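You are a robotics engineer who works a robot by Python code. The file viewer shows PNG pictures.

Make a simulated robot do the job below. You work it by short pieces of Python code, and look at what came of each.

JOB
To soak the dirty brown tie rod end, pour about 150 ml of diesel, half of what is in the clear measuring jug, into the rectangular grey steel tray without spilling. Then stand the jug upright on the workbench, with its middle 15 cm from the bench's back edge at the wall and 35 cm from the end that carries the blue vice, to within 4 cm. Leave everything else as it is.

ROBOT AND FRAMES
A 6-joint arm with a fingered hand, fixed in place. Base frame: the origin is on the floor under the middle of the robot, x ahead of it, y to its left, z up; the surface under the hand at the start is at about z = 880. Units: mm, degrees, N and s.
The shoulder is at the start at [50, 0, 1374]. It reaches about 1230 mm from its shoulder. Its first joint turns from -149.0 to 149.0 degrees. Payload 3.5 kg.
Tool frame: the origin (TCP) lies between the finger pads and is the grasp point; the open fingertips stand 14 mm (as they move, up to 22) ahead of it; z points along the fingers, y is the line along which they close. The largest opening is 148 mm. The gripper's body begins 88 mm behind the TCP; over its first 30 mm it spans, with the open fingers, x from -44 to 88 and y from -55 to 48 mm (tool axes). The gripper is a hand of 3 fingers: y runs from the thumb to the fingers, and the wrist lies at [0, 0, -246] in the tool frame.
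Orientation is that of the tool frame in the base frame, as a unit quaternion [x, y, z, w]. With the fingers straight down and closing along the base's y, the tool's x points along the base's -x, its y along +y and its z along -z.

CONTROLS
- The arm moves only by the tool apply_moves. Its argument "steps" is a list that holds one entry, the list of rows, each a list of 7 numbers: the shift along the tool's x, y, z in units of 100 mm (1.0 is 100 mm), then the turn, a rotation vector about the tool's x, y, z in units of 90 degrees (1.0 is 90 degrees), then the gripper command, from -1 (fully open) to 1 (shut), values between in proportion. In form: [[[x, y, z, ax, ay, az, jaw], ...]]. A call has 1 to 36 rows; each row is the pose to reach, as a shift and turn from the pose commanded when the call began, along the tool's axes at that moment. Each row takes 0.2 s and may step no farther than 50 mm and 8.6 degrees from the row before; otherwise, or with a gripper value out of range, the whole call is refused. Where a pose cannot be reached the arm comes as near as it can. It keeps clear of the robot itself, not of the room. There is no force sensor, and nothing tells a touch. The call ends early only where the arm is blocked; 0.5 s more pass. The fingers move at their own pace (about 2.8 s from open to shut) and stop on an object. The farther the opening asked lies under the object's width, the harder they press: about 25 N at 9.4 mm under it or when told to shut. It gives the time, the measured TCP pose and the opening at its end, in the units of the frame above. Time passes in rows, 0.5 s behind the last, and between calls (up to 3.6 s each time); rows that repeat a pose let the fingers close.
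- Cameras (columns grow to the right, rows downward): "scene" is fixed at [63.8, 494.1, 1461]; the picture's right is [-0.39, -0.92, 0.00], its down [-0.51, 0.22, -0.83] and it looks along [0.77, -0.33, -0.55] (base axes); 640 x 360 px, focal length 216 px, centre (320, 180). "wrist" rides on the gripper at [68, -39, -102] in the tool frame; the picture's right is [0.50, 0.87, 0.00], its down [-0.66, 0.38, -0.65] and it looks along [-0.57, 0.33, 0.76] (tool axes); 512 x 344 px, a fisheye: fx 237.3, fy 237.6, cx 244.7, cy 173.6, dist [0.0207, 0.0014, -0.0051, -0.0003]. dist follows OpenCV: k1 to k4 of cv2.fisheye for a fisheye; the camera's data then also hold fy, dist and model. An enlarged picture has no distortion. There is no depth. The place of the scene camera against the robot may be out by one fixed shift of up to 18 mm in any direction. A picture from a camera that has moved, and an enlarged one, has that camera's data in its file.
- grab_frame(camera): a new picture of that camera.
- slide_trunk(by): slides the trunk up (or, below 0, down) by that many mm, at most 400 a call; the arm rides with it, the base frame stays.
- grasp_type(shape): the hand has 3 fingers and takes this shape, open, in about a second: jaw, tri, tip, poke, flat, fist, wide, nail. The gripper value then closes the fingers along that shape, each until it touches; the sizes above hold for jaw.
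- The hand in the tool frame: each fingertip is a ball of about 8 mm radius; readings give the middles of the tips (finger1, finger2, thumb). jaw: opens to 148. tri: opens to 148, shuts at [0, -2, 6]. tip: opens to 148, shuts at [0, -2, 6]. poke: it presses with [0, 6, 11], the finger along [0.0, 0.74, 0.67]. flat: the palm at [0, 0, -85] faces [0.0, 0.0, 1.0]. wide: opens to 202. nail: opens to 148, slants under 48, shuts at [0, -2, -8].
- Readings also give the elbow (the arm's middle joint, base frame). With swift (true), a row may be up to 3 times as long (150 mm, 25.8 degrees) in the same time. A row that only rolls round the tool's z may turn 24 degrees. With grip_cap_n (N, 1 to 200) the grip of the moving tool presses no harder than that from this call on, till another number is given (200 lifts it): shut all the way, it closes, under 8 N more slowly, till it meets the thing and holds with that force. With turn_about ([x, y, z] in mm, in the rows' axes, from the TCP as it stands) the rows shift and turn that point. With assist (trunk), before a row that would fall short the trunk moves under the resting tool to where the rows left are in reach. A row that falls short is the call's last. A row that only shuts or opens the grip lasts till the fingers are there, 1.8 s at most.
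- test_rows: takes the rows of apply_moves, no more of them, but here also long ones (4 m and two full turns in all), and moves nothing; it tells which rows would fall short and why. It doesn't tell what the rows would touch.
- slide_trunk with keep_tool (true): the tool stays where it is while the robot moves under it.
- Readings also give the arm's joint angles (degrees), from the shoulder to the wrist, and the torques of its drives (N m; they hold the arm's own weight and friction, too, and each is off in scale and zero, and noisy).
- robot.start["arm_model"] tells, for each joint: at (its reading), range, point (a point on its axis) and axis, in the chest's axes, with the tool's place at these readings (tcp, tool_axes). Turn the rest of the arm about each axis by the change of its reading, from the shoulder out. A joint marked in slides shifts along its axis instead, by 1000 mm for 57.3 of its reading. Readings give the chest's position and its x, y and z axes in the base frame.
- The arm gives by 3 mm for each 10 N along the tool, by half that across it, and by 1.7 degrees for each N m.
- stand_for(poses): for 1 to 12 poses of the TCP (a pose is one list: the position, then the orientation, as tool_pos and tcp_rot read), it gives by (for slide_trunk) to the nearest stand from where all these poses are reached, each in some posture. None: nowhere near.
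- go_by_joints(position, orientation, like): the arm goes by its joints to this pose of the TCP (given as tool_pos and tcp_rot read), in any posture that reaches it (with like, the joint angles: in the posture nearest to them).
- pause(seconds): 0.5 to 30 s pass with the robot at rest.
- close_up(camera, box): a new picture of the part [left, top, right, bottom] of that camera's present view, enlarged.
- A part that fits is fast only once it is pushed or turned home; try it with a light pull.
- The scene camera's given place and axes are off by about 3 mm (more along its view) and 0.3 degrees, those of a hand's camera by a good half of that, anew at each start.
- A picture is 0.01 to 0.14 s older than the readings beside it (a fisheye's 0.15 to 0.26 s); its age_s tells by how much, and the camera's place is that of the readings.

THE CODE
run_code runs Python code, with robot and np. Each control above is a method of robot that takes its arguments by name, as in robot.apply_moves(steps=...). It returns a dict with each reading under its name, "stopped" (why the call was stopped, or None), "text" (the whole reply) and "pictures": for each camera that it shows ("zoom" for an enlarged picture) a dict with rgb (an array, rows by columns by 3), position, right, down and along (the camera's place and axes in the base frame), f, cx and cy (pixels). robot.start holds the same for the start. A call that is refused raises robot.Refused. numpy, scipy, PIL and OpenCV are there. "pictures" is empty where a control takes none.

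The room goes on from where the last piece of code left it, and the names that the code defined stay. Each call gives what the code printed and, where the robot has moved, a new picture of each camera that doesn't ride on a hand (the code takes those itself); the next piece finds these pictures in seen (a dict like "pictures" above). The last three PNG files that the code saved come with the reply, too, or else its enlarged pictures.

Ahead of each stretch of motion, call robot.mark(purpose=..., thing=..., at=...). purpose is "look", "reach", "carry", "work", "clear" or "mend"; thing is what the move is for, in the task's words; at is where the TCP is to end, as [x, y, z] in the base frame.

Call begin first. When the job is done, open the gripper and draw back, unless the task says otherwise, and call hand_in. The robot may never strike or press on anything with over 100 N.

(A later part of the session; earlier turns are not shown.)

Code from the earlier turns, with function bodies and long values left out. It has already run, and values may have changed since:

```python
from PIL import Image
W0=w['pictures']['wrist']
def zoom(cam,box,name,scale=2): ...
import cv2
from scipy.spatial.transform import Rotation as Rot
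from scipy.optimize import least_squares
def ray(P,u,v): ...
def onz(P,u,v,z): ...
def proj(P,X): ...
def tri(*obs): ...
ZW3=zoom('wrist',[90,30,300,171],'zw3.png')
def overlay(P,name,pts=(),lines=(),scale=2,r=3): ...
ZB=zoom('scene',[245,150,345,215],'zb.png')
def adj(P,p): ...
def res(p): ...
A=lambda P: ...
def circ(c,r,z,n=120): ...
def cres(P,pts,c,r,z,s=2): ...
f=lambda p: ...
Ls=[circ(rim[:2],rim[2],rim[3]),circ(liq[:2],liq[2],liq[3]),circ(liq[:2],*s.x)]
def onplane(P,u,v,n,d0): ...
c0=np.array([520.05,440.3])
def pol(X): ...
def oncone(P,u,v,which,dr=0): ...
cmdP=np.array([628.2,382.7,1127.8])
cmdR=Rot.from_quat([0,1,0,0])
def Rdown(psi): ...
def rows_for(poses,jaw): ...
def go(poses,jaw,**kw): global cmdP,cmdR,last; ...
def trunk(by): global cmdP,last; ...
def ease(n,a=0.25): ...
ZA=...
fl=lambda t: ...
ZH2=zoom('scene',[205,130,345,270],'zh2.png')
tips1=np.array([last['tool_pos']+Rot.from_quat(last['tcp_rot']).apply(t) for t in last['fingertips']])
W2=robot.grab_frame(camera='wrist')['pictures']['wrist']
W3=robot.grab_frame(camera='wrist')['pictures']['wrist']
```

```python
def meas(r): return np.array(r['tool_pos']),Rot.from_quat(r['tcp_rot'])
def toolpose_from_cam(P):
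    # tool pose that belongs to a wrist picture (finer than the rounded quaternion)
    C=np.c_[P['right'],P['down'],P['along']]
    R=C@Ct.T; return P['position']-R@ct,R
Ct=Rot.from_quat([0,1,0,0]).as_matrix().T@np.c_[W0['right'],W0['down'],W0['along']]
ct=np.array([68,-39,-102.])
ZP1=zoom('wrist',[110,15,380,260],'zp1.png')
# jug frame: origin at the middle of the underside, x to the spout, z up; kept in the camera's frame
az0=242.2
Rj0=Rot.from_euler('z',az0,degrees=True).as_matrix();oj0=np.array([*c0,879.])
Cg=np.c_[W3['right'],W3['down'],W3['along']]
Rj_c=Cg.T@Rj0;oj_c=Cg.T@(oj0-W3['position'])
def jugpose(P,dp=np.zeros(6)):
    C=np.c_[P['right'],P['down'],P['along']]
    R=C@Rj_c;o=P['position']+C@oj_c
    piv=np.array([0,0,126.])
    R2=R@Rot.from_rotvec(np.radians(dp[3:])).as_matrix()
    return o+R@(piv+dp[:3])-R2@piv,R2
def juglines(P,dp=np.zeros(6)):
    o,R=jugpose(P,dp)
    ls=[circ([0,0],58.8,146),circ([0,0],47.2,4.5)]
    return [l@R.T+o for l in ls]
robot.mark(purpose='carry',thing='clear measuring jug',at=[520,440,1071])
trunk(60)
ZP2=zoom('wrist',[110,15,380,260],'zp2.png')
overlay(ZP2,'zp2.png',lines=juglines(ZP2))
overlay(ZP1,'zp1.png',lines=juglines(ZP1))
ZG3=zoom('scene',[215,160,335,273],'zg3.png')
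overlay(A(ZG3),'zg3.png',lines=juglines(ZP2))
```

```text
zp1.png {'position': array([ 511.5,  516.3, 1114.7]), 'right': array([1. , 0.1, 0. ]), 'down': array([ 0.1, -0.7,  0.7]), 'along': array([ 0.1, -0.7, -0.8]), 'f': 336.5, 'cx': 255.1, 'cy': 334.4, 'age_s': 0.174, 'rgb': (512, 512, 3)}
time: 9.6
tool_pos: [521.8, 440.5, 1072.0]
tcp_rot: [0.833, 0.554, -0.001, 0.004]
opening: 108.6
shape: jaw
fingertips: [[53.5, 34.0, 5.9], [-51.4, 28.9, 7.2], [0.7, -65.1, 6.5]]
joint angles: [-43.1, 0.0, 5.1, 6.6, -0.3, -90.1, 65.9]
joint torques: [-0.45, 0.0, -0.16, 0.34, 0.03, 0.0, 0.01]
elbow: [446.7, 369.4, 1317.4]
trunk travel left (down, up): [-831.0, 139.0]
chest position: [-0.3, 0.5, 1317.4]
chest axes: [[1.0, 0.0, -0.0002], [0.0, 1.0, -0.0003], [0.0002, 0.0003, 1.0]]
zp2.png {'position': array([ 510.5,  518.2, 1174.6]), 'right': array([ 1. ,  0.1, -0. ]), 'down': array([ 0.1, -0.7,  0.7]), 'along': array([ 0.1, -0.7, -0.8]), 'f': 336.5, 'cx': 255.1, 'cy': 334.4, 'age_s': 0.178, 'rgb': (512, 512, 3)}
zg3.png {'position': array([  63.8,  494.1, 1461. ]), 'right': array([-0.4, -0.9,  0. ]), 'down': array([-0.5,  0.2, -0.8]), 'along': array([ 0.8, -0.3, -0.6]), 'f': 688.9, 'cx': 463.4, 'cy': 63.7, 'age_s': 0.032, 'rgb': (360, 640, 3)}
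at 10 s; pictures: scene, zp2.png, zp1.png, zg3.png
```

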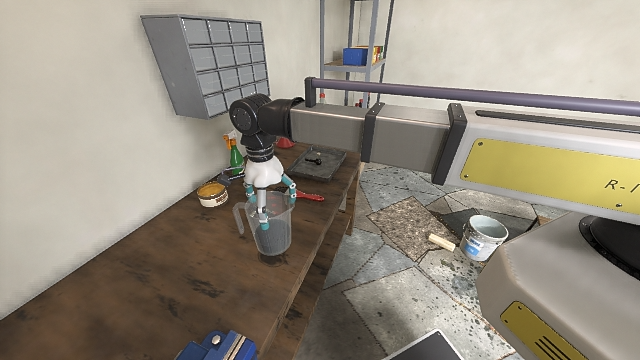

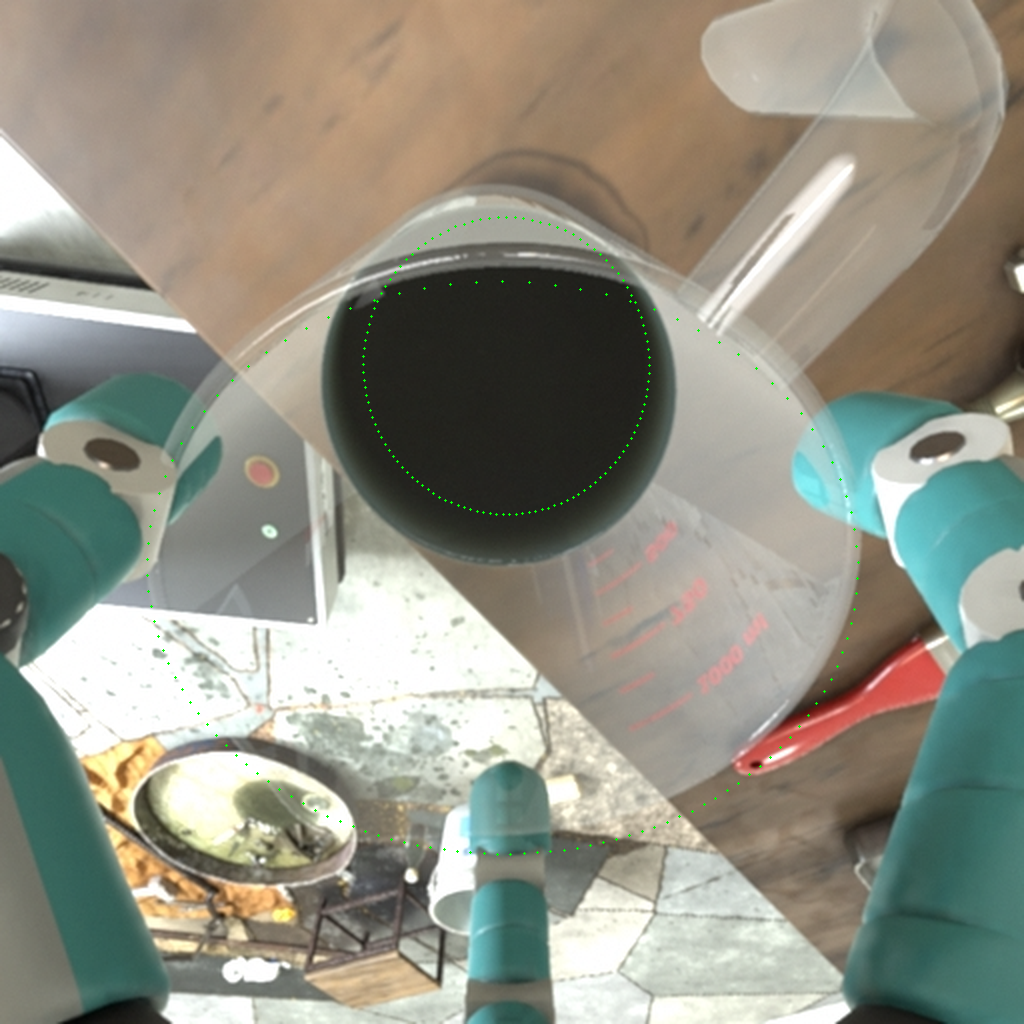

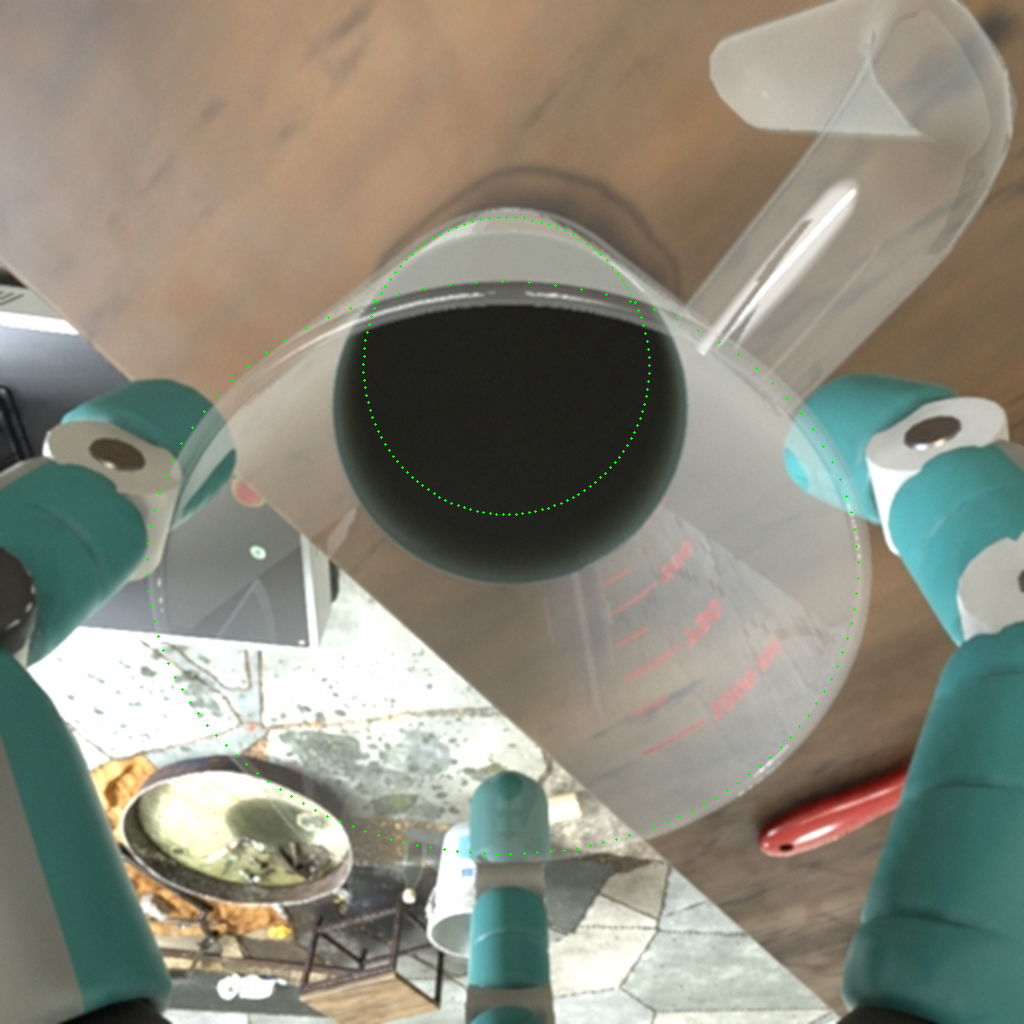

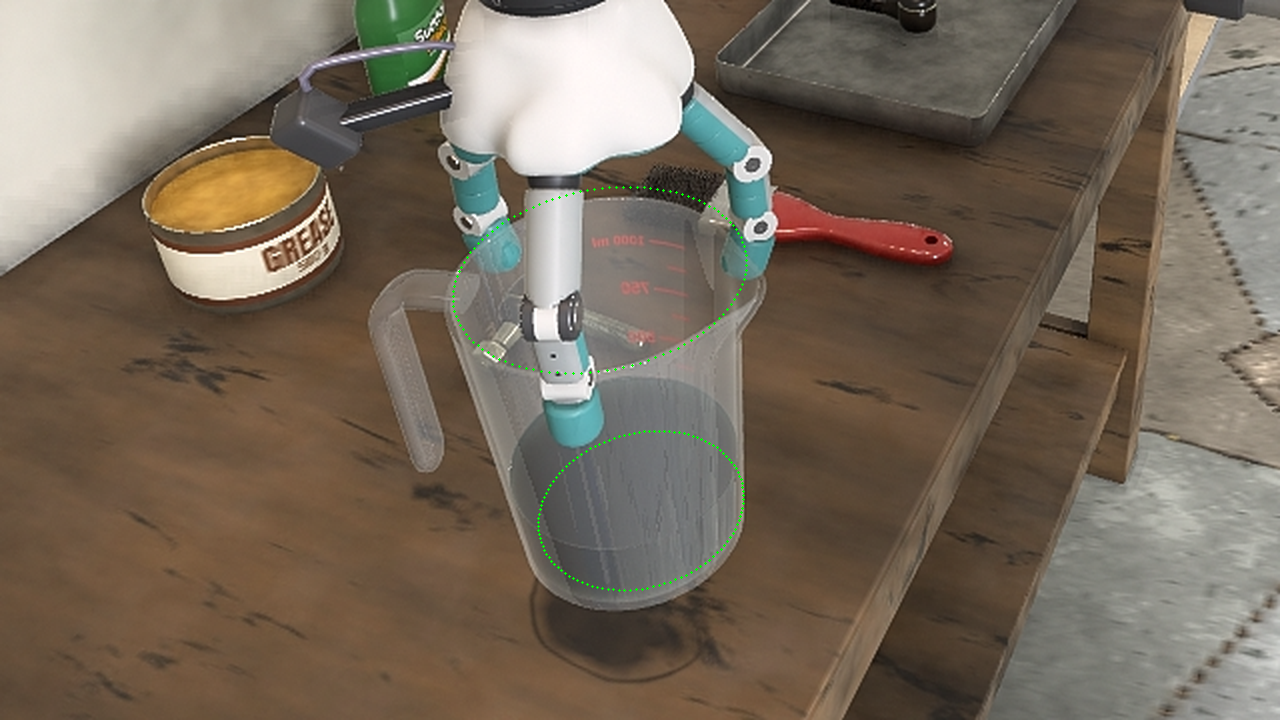

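```python
g=robot.grab_frame(camera='wrist');print({k:v for k,v in g.items() if k!='pictures'})
ZP3=zoom('wrist',[110,15,380,260],'zp3.png')
d=np.abs(ZP3['rgb'].astype(int)-ZP2['rgb'].astype(int)).sum(2)
Image.fromarray(np.clip(d*3,0,255).astype('uint8')).resize((1024,1024)).save('d.png')
mk1=[(643,754),(706,720),(634,718),(668,702),(626,680),(678,649),(618,648),(648,631),(610,616),(657,589),(605,587),(629,573)]
mk2=[(628,731),(692,697),(619,694),(654,678),(611,657),(664,626),(603,625),(634,608),(596,594),(643,567),(590,564),(615,551)]
MK=np.array([Rj0.T@(oncone(ZP1,u/2,v/2,-1,0.8)-oj0) for u,v in mk1]);print(MK)
HT=np.array([Rj0.T@(onz(ZP1,711/2,65/2,900)-oj0),Rj0.T@(onz(ZP1,920/2,135/2,1000)-oj0)]);print(HT)
def rimres(Pw,P,dp,pts,r=58.8,h=146):
    o,R=jugpose(Pw,dp);out=[]
    for u,v in pts:
        c,d=ray(P,u/2,v/2);c=R.T@(c-o);d=R.T@d;X=c+d*(h-c[2])/d[2];out.append(np.hypot(*X[:2])-r)
    return np.array(out)
print(rimres(ZP1,ZP1,np.zeros(6),[(500,281),(400,292),(300,339),(230,396),(150,560),(640,291),(690,311),(810,410),(858,490),(870,580),(850,675),(790,762),(700,815)]))
print(rimres(ZP2,A(ZG3),np.zeros(6),[(630,197),(560,207),(690,208),(447,300),(470,345),(520,371),(620,369),(680,349)]))
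```

```text
{'stopped': None, 'text': 'taken', 'taken': ''}
zp3.png {'position': array([ 510.5,  518.2, 1174.6]), 'right': array([ 1. ,  0.1, -0. ]), 'down': array([ 0.1, -0.7,  0.7]), 'along': array([ 0.1, -0.7, -0.8]), 'f': 336.5, 'cx': 255.1, 'cy': 334.4, 'age_s': 0.178, 'rgb': (512, 512, 3)}
[[ 19.5  54.7 125.3]
 [  1.9  58.2 125.9]
 [ 19.4  53.9 113.5]
 [  9.8  56.5 114.2]
 [ 18.9  53.1  99.8]
 [  2.5  56.3 100.6]
 [ 18.8  52.2  86.8]
 [  9.1  54.7  87.2]
 [ 18.6  51.1  72.5]
 [  2.3  54.5  74.9]
 [ 17.8  50.4  58.7]
 [  9.2  52.7  59.4]]
[[-93.3  -5.7  21. ]
 [-90.4   4.9 121. ]]
[ 0.1  0.1 -0.7 -1.  -0.3  1.3  1.4  1.1  1.7  1.8  3.   4.4  2.4]
[-7.2 -6.8 -6.1  2.5  1.8  1.9  0.2  0.8]
at 10 s; pictures: zp3.png, d.png
```

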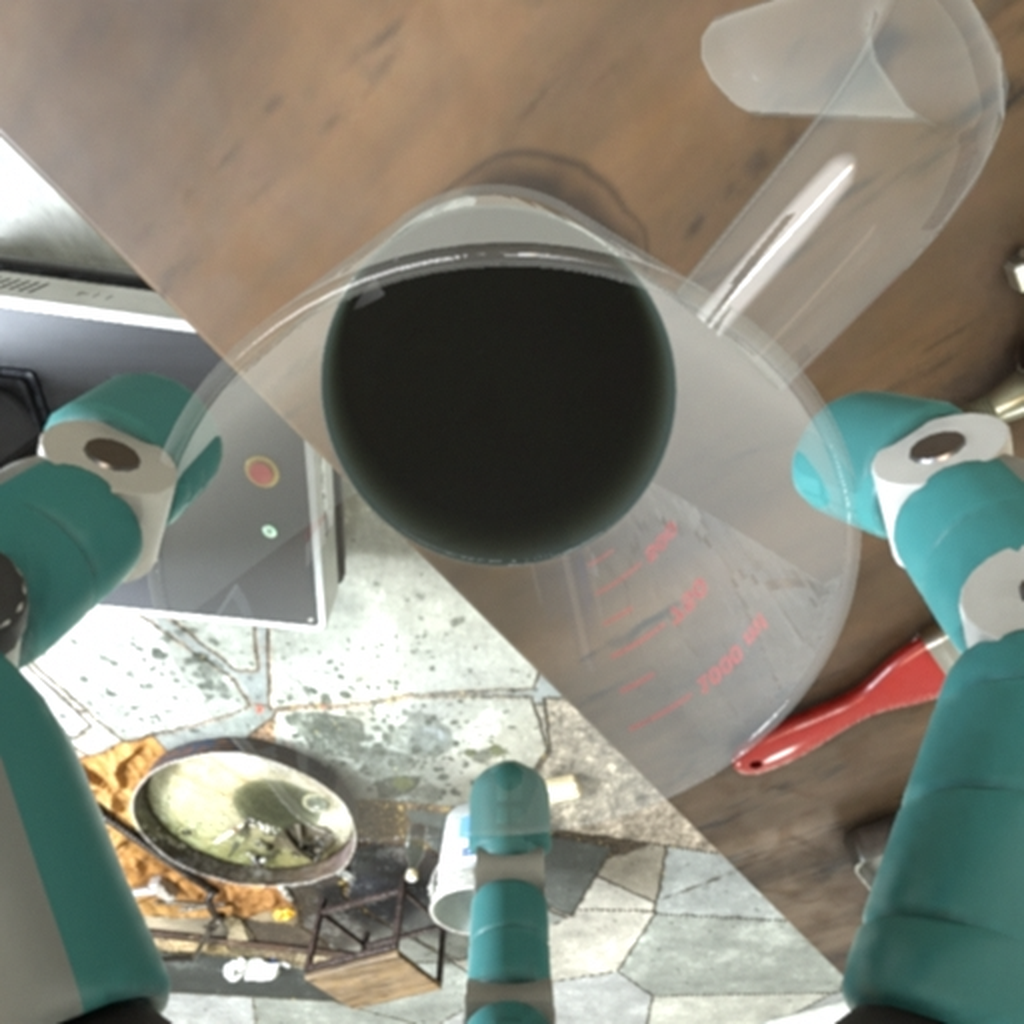

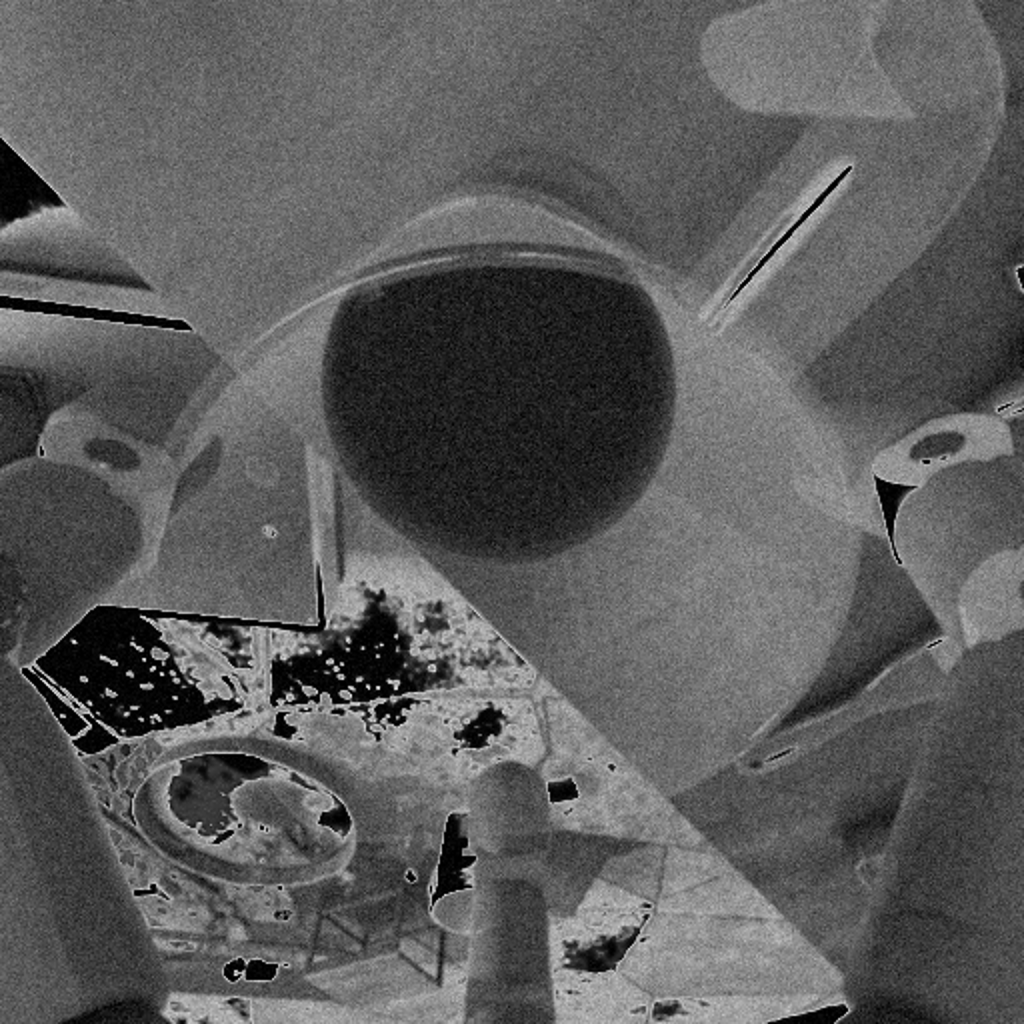

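```python
rim1=[(500,281),(400,292),(300,339),(230,396),(148,570),(640,291),(690,311),(810,410),(858,490),(870,580),(850,675),(790,762),(700,815)]
liq1=[(333,410),(345,475),(385,535),(450,574),(510,583),(580,570),(640,530),(680,460),(688,405),(675,345),(345,350),(510,233),(420,256),(600,256)]
def f(p):
    dp=np.r_[p[:3],0,0,0]
    return np.r_[rimres(ZP1,ZP1,dp,rim1,p[3]),rimres(ZP1,ZP1,dp,liq1,p[4],45.5),p[2]/1.5]
s=least_squares(f,[0,0,0,60,50]);print(s.x,s.fun)
Rout=s.x[3]
oj_c=oj_c+Rj_c@s.x[:3]
def conept(P,u,v,dp=np.zeros(6),dr=0.8,which=-1,Pw=None):
    o,R=jugpose(Pw or P,dp);c,d=ray(P,u/2,v/2);c=R.T@(c-o);d=R.T@d
    X=c+np.arange(30,900,0.05)[:,None]*d;f=np.hypot(*X[:,:2].T)-(58.8+dr+(X[:,2]-146)*0.076)
    return X[np.where(np.diff(np.sign(f)))[0][which]]
def planept(P,u,v,h,dp=np.zeros(6)):
    o,R=jugpose(P,dp);c,d=ray(P,u/2,v/2);c=R.T@(c-o);d=R.T@d;return c+d*(h-c[2])/d[2]
MK=np.array([conept(ZP1,u,v) for u,v in mk1]);print(MK)
HT=np.array([planept(ZP1,711,65,21),planept(ZP1,920,135,121)]);print(HT)
def fitpose(P,mk,ht,rimw,extra=None,idx=None):
    def f(dp):
        o,R=jugpose(P,dp);M=MK if idx is None else MK[idx]
        r=[(proj(P,M@R.T+o)*2-mk).ravel()/2,(proj(P,HT[:len(ht)]@R.T+o)*2-ht).ravel()/2,rimres(P,P,dp,rimw,Rout)/0.7]
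        if extra: r.append(extra(dp))
        return np.concatenate(r)
    s=least_squares(f,np.zeros(6));print('dp',s.x.round(2).tolist(),'res',s.fun);return s.x
dp1=fitpose(ZP3,mk2,[(702,48),(914,117)],[(500,243),(400,252),(300,294),(220,363),(175,430),(630,256),(700,281),(850,470),(858,540),(840,650),(780,735),(700,787)])
o,R=jugpose(ZP3,dp1);print(o,R.round(3).tolist())
overlay(A(ZG3),'zg3.png',lines=juglines(ZP3,dp1))
overlay(ZP3,'zp3.png',lines=juglines(ZP3,dp1))
# volume model
hh,xx,yy=np.meshgrid(np.arange(5,146,1.0),np.arange(-59.5,60,1.0),np.arange(-59.5,60,1.0),indexing='ij')
m=np.hypot(xx,yy)<47.2+0.076*(hh-4.5);VOX=np.c_[xx[m],yy[m],hh[m]]
def vol(up,lev): return float(np.clip((lev-VOX@up)+0.5,0,1).sum()/1000)
print('start',vol(np.array([0,0,1.]),45.5))
for th in range(58,80,1):
    up=np.array([-np.sin(np.radians(th)),0,np.cos(np.radians(th))])
    print(th,[round(vol(up,up@[r,0,146])) for r in (58,64,70)])
```

```text
[-0.   1.6  0.3 60.  50.4] [-0.2  0.2 -0.5 -0.7  0.2  0.7  0.6 -0.3 -0.2 -0.5  0.2  1.3 -0.8  0.1
  0.4  0.6 -0.  -0.7 -0.2  0.3 -0.1  0.  -0.2 -0.4 -0.1  0.2  0.1  0.2]
[[ 20.4  54.2 123.8]
 [  2.7  57.9 124.2]
 [ 20.2  53.3 111.9]
 [ 10.6  56.  112.5]
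 [ 19.7  52.4  98.2]
 [  3.3  55.9  98.7]
 [ 19.5  51.4  85.3]
 [  9.8  54.1  85.5]
 [ 19.3  50.3  70.9]
 [  3.   54.   72.9]
 [ 18.4  49.5  57.1]
 [  9.8  51.9  57.6]]
[[-93.2  -7.4  21. ]
 [-90.3   3.2 121. ]]
dp [-2.17, -2.88, -4.29, -1.88, -0.24, -1.76] res [ 1.  -0.7  0.1 -0.7  0.8  0.4  0.1  0.4  0.6  0.5 -0.1  0.6  0.4  0.9
 -0.2  1.  -0.3  0.9 -0.3  1.   0.   1.7 -0.5  1.3  0.3 -1.4  0.9 -0.4
  0.   0.7  0.5 -0.2 -0.4  0.6  1.  -0.7 -1.   1.7  3.4  1.7]
[514.8 446.  935. ] [[-0.493, 0.869, 0.032], [-0.87, -0.493, -0.011], [0.006, -0.033, 1.0]]
start 306.308
58 [417, 348, 284]
59 [395, 326, 263]
60 [373, 304, 243]
61 [352, 283, 223]
62 [330, 263, 203]
63 [310, 243, 185]
64 [289, 224, 167]
65 [270, 205, 150]
66 [250, 187, 134]
67 [231, 169, 118]
68 [213, 152, 103]
69 [195, 136, 89]
70 [178, 121, 76]
71 [161, 106, 64]
72 [145, 92, 52]
73 [129, 78, 42]
74 [115, 66, 32]
75 [100, 54, 24]
76 [86, 43, 16]
77 [73, 33, 10]
78 [61, 24, 5]
79 [50, 16, 2]
at 10 s; pictures: zg3.png, zp3.png
```

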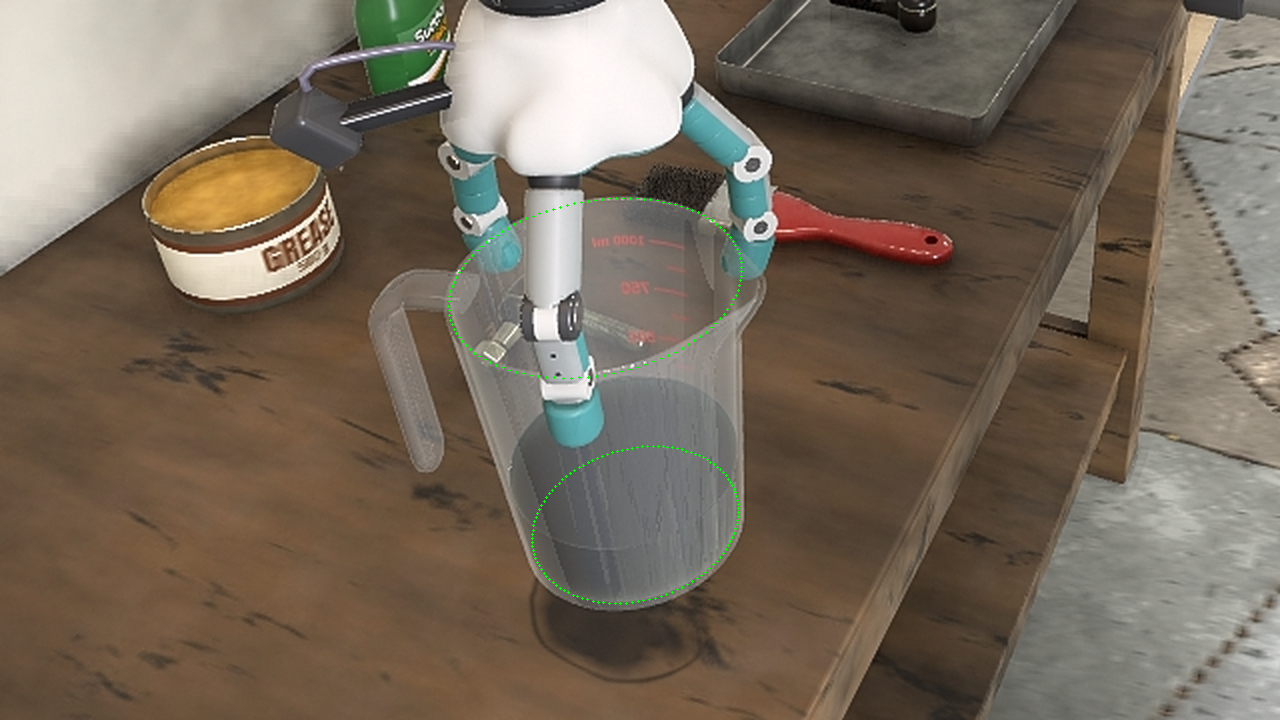

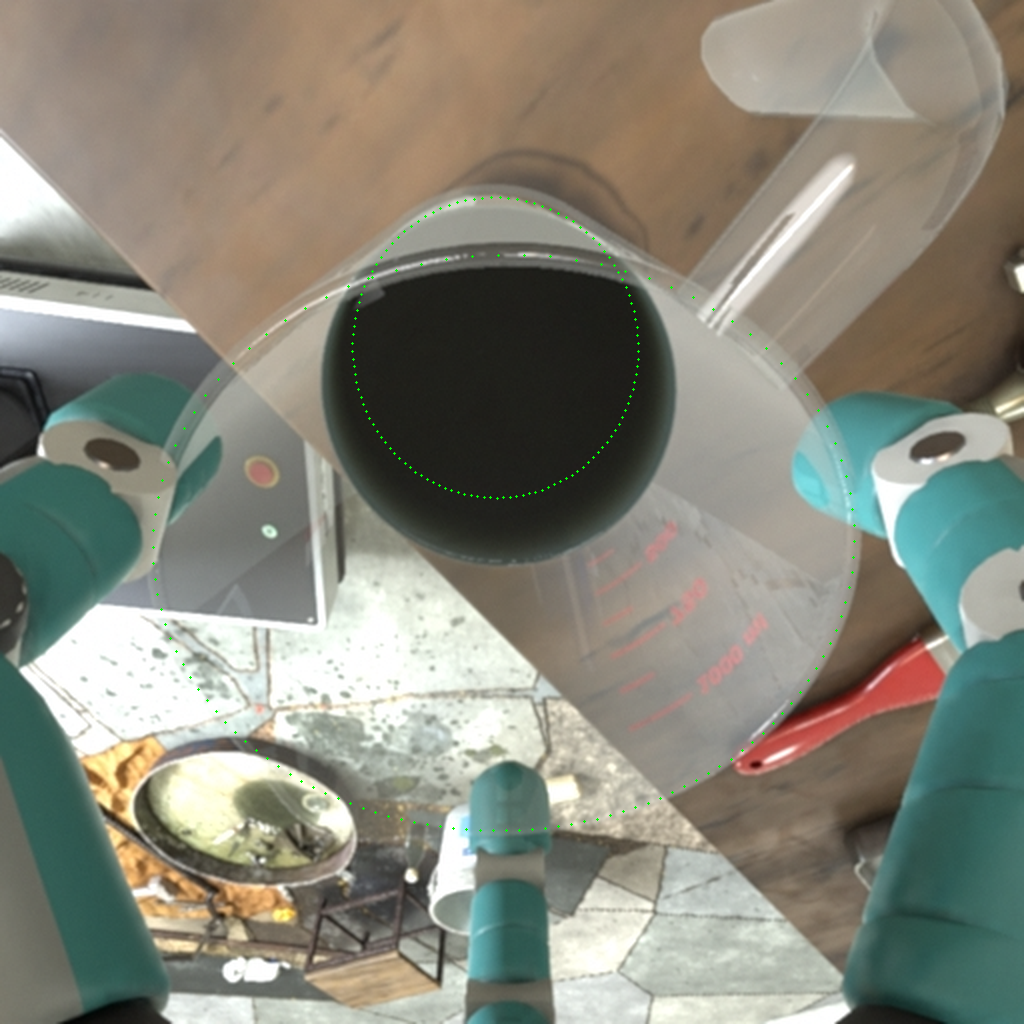

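```python
r=robot.pause(seconds=1.0);print(r['text'])
ZP4=zoom('wrist',[110,15,380,260],'zp4.png')
def gray(P): 
    g=cv2.cvtColor(P['rgb'],cv2.COLOR_RGB2GRAY).astype(np.float32);return cv2.GaussianBlur(g,(0,0),1)-cv2.GaussianBlur(g,(0,0),5)
def shift(Pa,Pb,u,v,w=22,s=15):
    a=gray(Pa);b=gray(Pb);u//=2;v//=2
    T=a[v-w:v+w,u-w:u+w];I=b[v-w-s:v+w+s,u-w-s:u+w+s]
    T=cv2.resize(T,None,fx=4,fy=4,interpolation=cv2.INTER_CUBIC);I=cv2.resize(I,None,fx=4,fy=4,interpolation=cv2.INTER_CUBIC)
    m=cv2.matchTemplate(I,T,cv2.TM_CCOEFF_NORMED);_,q,_,l=cv2.minMaxLoc(m);return (l[0]/4-s)*2,(l[1]/4-s)*2,round(q,2)
for p in [(360,270),(630,270),(720,670),(660,550),(730,90)]: print(p,shift(ZP3,ZP4,*p))
ZF=zoom('scene',[235,175,305,230],'zf.png')
```

```text
time: 10.6
tool_pos: [521.7, 440.4, 1072.1]
tcp_rot: [0.833, 0.554, -0.001, 0.004]
opening: 108.5
shape: jaw
fingertips: [[55.1, 31.9, 6.2], [-50.4, 28.7, 6.8], [-0.4, -66.4, 5.4]]
joint angles: [-43.2, 0.0, 5.1, 6.6, -0.3, -90.1, 65.9]
joint torques: [0.01, -0.05, -0.08, 0.39, 0.05, 0.01, 0.0]
elbow: [446.7, 369.4, 1317.4]
trunk travel left (down, up): [-831.0, 139.0]
chest position: [-0.4, 0.5, 1317.4]
chest axes: [[1.0, 0.0, -0.0002], [0.0, 1.0, -0.0003], [0.0002, 0.0003, 1.0]]
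zp4.png {'position': array([ 510.5,  518.2, 1174.6]), 'right': array([ 1. ,  0.1, -0. ]), 'down': array([ 0.1, -0.7,  0.7]), 'along': array([ 0.1, -0.7, -0.8]), 'f': 336.5, 'cx': 255.1, 'cy': 334.4, 'age_s': 0.181, 'rgb': (512, 512, 3)}
(360, 270) (1.5, -17.0, 0.92)
(630, 270) (-10.0, -15.0, 0.92)
(720, 670) (0.5, -6.5, 0.73)
(660, 550) (-3.0, -6.5, 0.92)
(730, 90) (-9.0, -16.0, 0.97)
zf.png {'position': array([  63.8,  494.1, 1461. ]), 'right': array([-0.4, -0.9,  0. ]), 'down': array([-0.5,  0.2, -0.8]), 'along': array([ 0.8, -0.3, -0.6]), 'f': 1415.3, 'cx': 647.3, 'cy': 32.7, 'age_s': 0.035, 'rgb': (360, 640, 3)}
at 11 s; pictures: scene, zp4.png, zf.png
```

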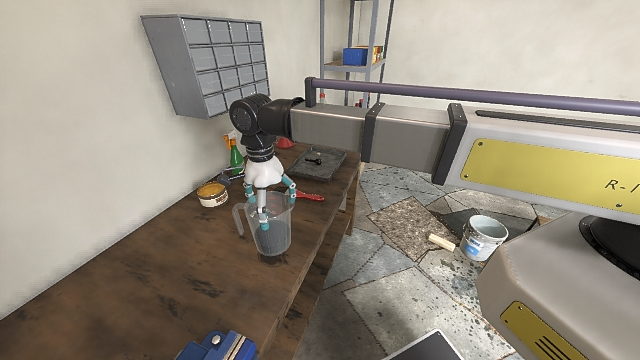

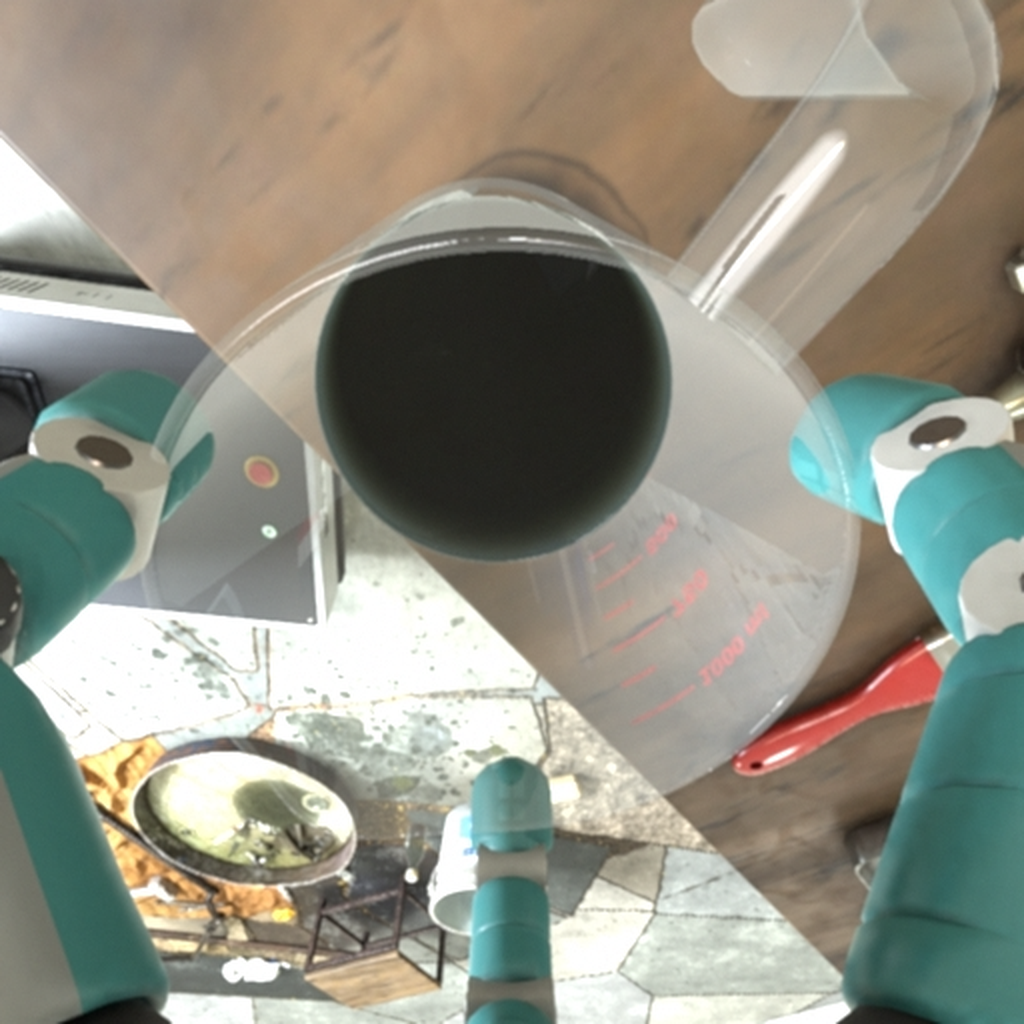

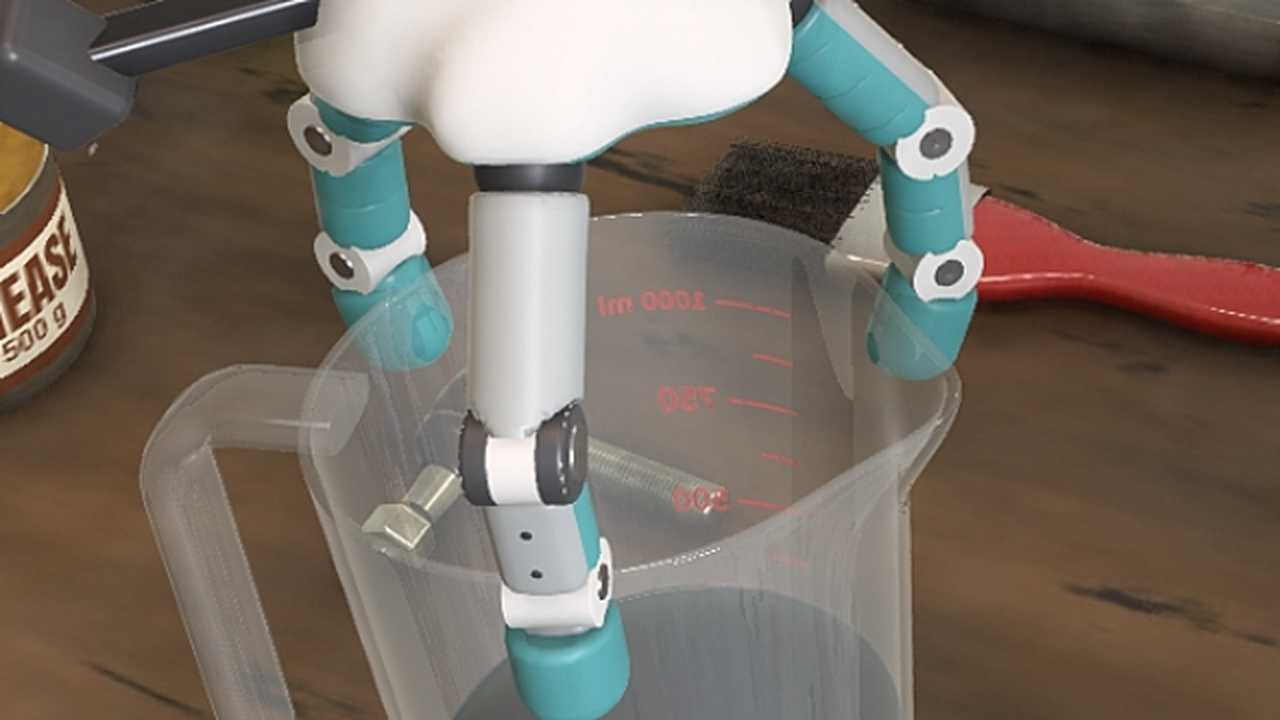

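```python
mk4=[(632,724),(694,687),(621,687),(656,669),(612,651),(665,618),(603,619),(633,602),(595,588),(642,560),(588,559),(612,546)]
dp2=fitpose(ZP4,mk4,[(692,35),(908,96)],[(500,227),(400,237),(300,281),(220,347),(165,425),(630,241),(700,271),(850,460),(860,540),(843,640),(780,735),(700,783)])
ZG4=zoom('scene',[215,160,335,273],'zg4.png')
for p in [(660,240),(660,290),(400,290),(425,455),(620,590),(750,290)]: print(p,shift(ZG3,ZG4,*p,w=14,s=8))
overlay(A(ZG4),'zg4.png',lines=juglines(ZP4,dp2))
ZF1=zoom('wrist',[300,50,420,170],'zf1.png')
ZF2=zoom('wrist',[70,50,190,170],'zf2.png')
```

```text
dp [-3.22, -3.81, -4.1, -2.61, -0.71, -0.89] res [ 0.4 -0.4  0.4  0.3  0.7  0.8  0.   1.4  0.6  0.5 -0.3  0.9  0.5  1.
  0.3  0.7 -0.1  1.  -0.3  1.   0.3  1.4  0.2  0.7 -0.4 -1.3  1.3 -0.9
  0.4  1.   0.5  0.1  0.2  0.7  0.4 -1.2 -0.9  1.9  5.3  2.3]
zg4.png {'position': array([  63.8,  494.1, 1461. ]), 'right': array([-0.4, -0.9,  0. ]), 'down': array([-0.5,  0.2, -0.8]), 'along': array([ 0.8, -0.3, -0.6]), 'f': 688.9, 'cx': 463.4, 'cy': 63.7, 'age_s': 0.035, 'rgb': (360, 640, 3)}
(660, 240) (-2.0, 1.5, 0.96)
(660, 290) (-2.5, 1.0, 0.94)
(400, 290) (-4.0, 4.0, 0.99)
(425, 455) (-3.5, 3.5, 0.94)
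(620, 590) (-2.0, 2.5, 0.99)
(750, 290) (-2.0, 0.0, 0.99)
zf1.png {'position': array([ 510.5,  518.2, 1174.6]), 'right': array([ 1. ,  0.1, -0. ]), 'down': array([ 0.1, -0.7,  0.7]), 'along': array([ 0.1, -0.7, -0.8]), 'f': 662.3, 'cx': -157.1, 'cy': 496.5, 'age_s': 0.181, 'rgb': (512, 512, 3)}
zf2.png {'position': array([ 510.5,  518.2, 1174.6]), 'right': array([ 1. ,  0.1, -0. ]), 'down': array([ 0.1, -0.7,  0.7]), 'along': array([ 0.1, -0.7, -0.8]), 'f': 664.1, 'cx': 667.4, 'cy': 496.8, 'age_s': 0.181, 'rgb': (512, 512, 3)}
at 11 s; pictures: zg4.png, zf1.png, zf2.png
```

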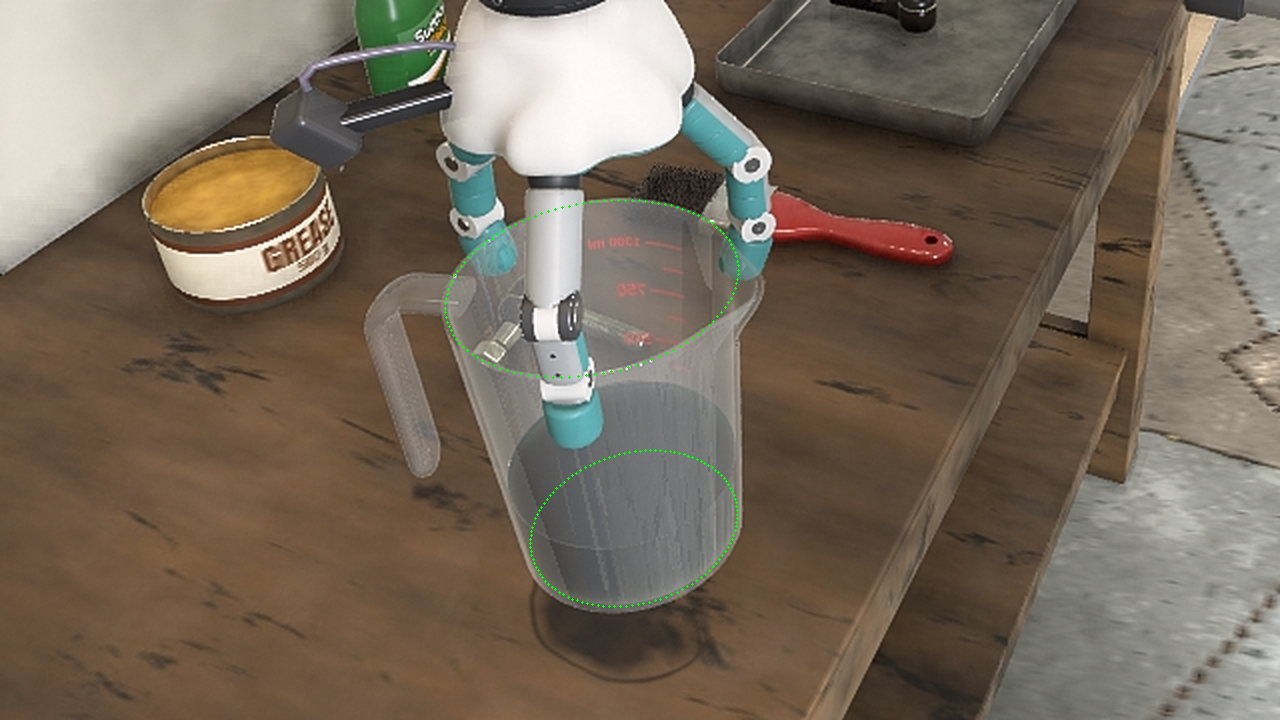

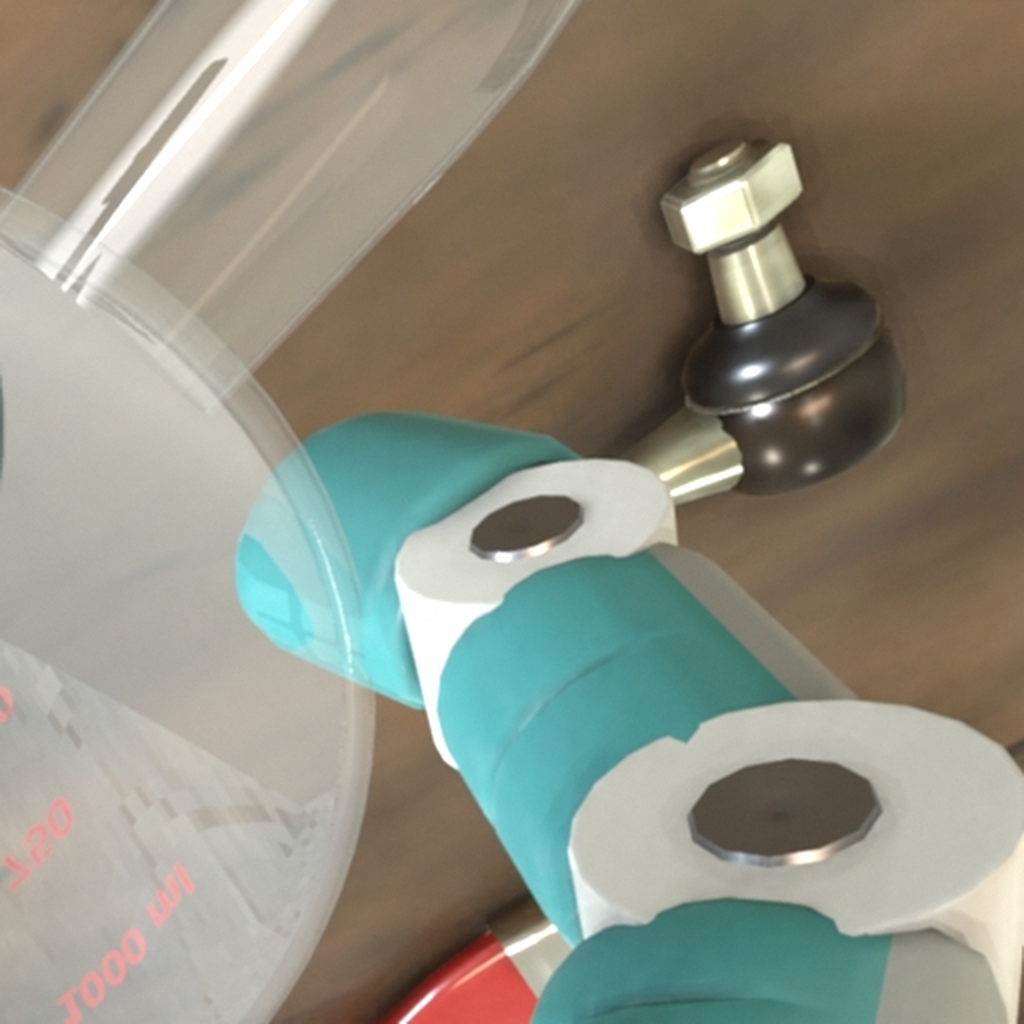

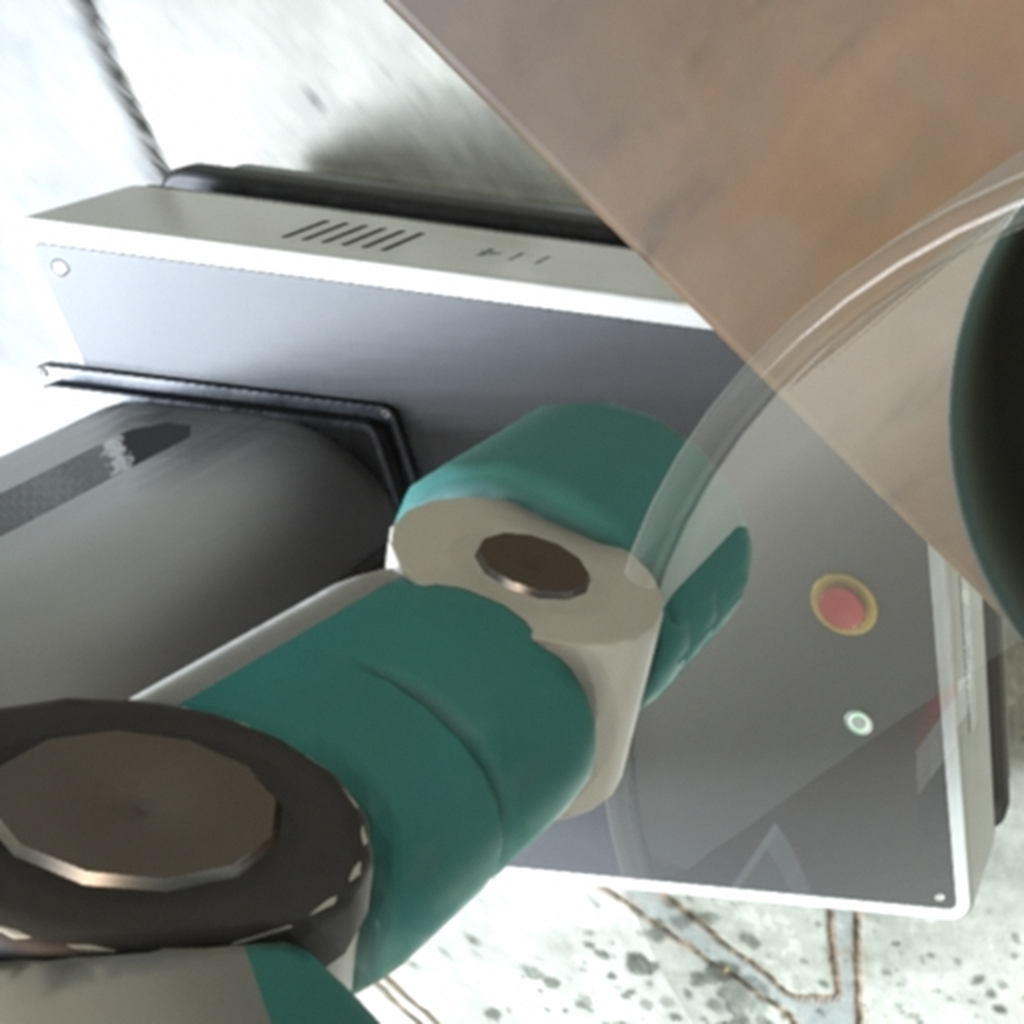

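```python
def toolray(P,u,v):
    o,d=ray(P,u/2,v/2);p,R=toolpose_from_cam(P);return R.T@(o-p),R.T@d
def fingerpt(P,u,v,alpha,side,w):
    a=np.radians(alpha);e=np.array([np.cos(a),np.sin(a),0]);n=np.array([-np.sin(a),np.cos(a),0])*side
    o,d=toolray(P,u,v);X=o+d*(w-o@n)/(d@n);return round(X@e,1),round(X[2],1)
for w in (10,12):
    print('w',w)
    for nm,P,pp in [('open',W2,[(165,291),(193,191),(808,290),(779,189)]),('closed',W3,[(143,292),(242,212),(818,291),(749,201)])]:
        print(nm,'thumb',[fl(fingerpt(P,*p,270,1,w)) for p in pp[:2]],'f1',[fl(fingerpt(P,*p,30,-1,w)) for p in pp[2:]])
    print('inner edges closed thumb',[fl(fingerpt(W3,*p,270,1,w-10)) for p in [(198,330),(225,300),(252,265),(275,240),(305,205)]])
    print('inner edges open thumb',[fl(fingerpt(W2,*p,270,1,w-10)) for p in [(213,320),(219,270),(222,230),(245,180)]])
o,R=jugpose(ZP4,dp2);print('jug bottom',o,'rim centre',o+R@[0,0,146],'axis',R[:,2].round(3).tolist(),'spout az',np.degrees(np.arctan2(R[1,0],R[0,0]))%360)
print(toolpose_from_cam(ZP4)[0],cmdP)
```

```text
w 10
open thumb [[67.2, -46.0], [78.7, -15.7]] f1 [[66.6, -45.5], [78.0, -14.5]]
closed thumb [[70.3, -48.3], [66.1, -15.7]] f1 [[67.9, -46.7], [70.3, -14.1]]
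inner edges closed thumb [[61.5, -42.0], [60.4, -31.8], [60.0, -18.3], [59.1, -6.2], [58.4, 14.8]]
inner edges open thumb [[60.1, -38.1], [65.5, -24.3], [71.4, -11.0], [77.2, 14.2]]
w 12
open thumb [[66.2, -47.9], [77.3, -18.7]] f1 [[65.7, -47.5], [76.6, -17.5]]
closed thumb [[69.2, -50.1], [65.2, -18.7]] f1 [[67.0, -48.6], [69.3, -17.2]]
inner edges closed thumb [[60.9, -43.8], [59.8, -33.9], [59.4, -20.8], [58.5, -9.0], [57.8, 11.3]]
inner edges open thumb [[59.5, -40.0], [64.7, -26.6], [70.5, -13.6], [76.1, 10.8]]
jug bottom [512.6 447.2 935.3] rim centre [ 519.4  445.8 1081.2] axis [0.047, -0.01, 0.999] spout az 241.3251810209876
[ 520.2  439.9 1073. ] [ 520.   440.3 1069.8]
at 11 s; pictures: none, as the robot has not moved
```

```python
robot.mark(purpose='mend',thing='clear measuring jug',at=[520,440,1015])
trunk(-57)
ZP5=zoom('wrist',[110,15,380,260],'zp5.png')
ZG5=zoom('scene',[215,160,335,273],'zg5.png')
overlay(A(ZG5),'zg5.png',lines=juglines(ZP5,dp2))
```

```text
time: 11.9
tool_pos: [518.9, 440.3, 1015.7]
tcp_rot: [0.833, 0.553, 0.004, 0.003]
opening: 108.2
shape: jaw
fingertips: [[54.5, 32.7, 6.6], [-50.4, 28.7, 6.8], [0.4, -67.1, 5.2]]
joint angles: [-43.2, 0.0, 5.1, 6.5, -0.4, -89.6, 66.1]
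joint torques: [1.81, -0.01, 0.83, 0.67, -0.16, 0.06, 0.07]
elbow: [446.9, 369.5, 1260.0]
trunk travel left (down, up): [-774.0, 196.0]
chest position: [-0.7, -0.3, 1259.5]
chest axes: [[1.0, 0.0004, 0.0007], [-0.0004, 1.0, 0.0001], [-0.0007, -0.0001, 1.0]]
zp5.png {'position': array([ 507.6,  518.1, 1120.1]), 'right': array([1. , 0.1, 0. ]), 'down': array([ 0.1, -0.8,  0.7]), 'along': array([ 0.1, -0.6, -0.8]), 'f': 336.5, 'cx': 255.1, 'cy': 334.4, 'age_s': 0.165, 'rgb': (512, 512, 3)}
zg5.png {'position': array([  63.8,  494.1, 1461. ]), 'right': array([-0.4, -0.9,  0. ]), 'down': array([-0.5,  0.2, -0.8]), 'along': array([ 0.8, -0.3, -0.6]), 'f': 688.9, 'cx': 463.4, 'cy': 63.7, 'age_s': 0.052, 'rgb': (360, 640, 3)}
at 12 s; pictures: scene, zp5.png, zg5.png
```

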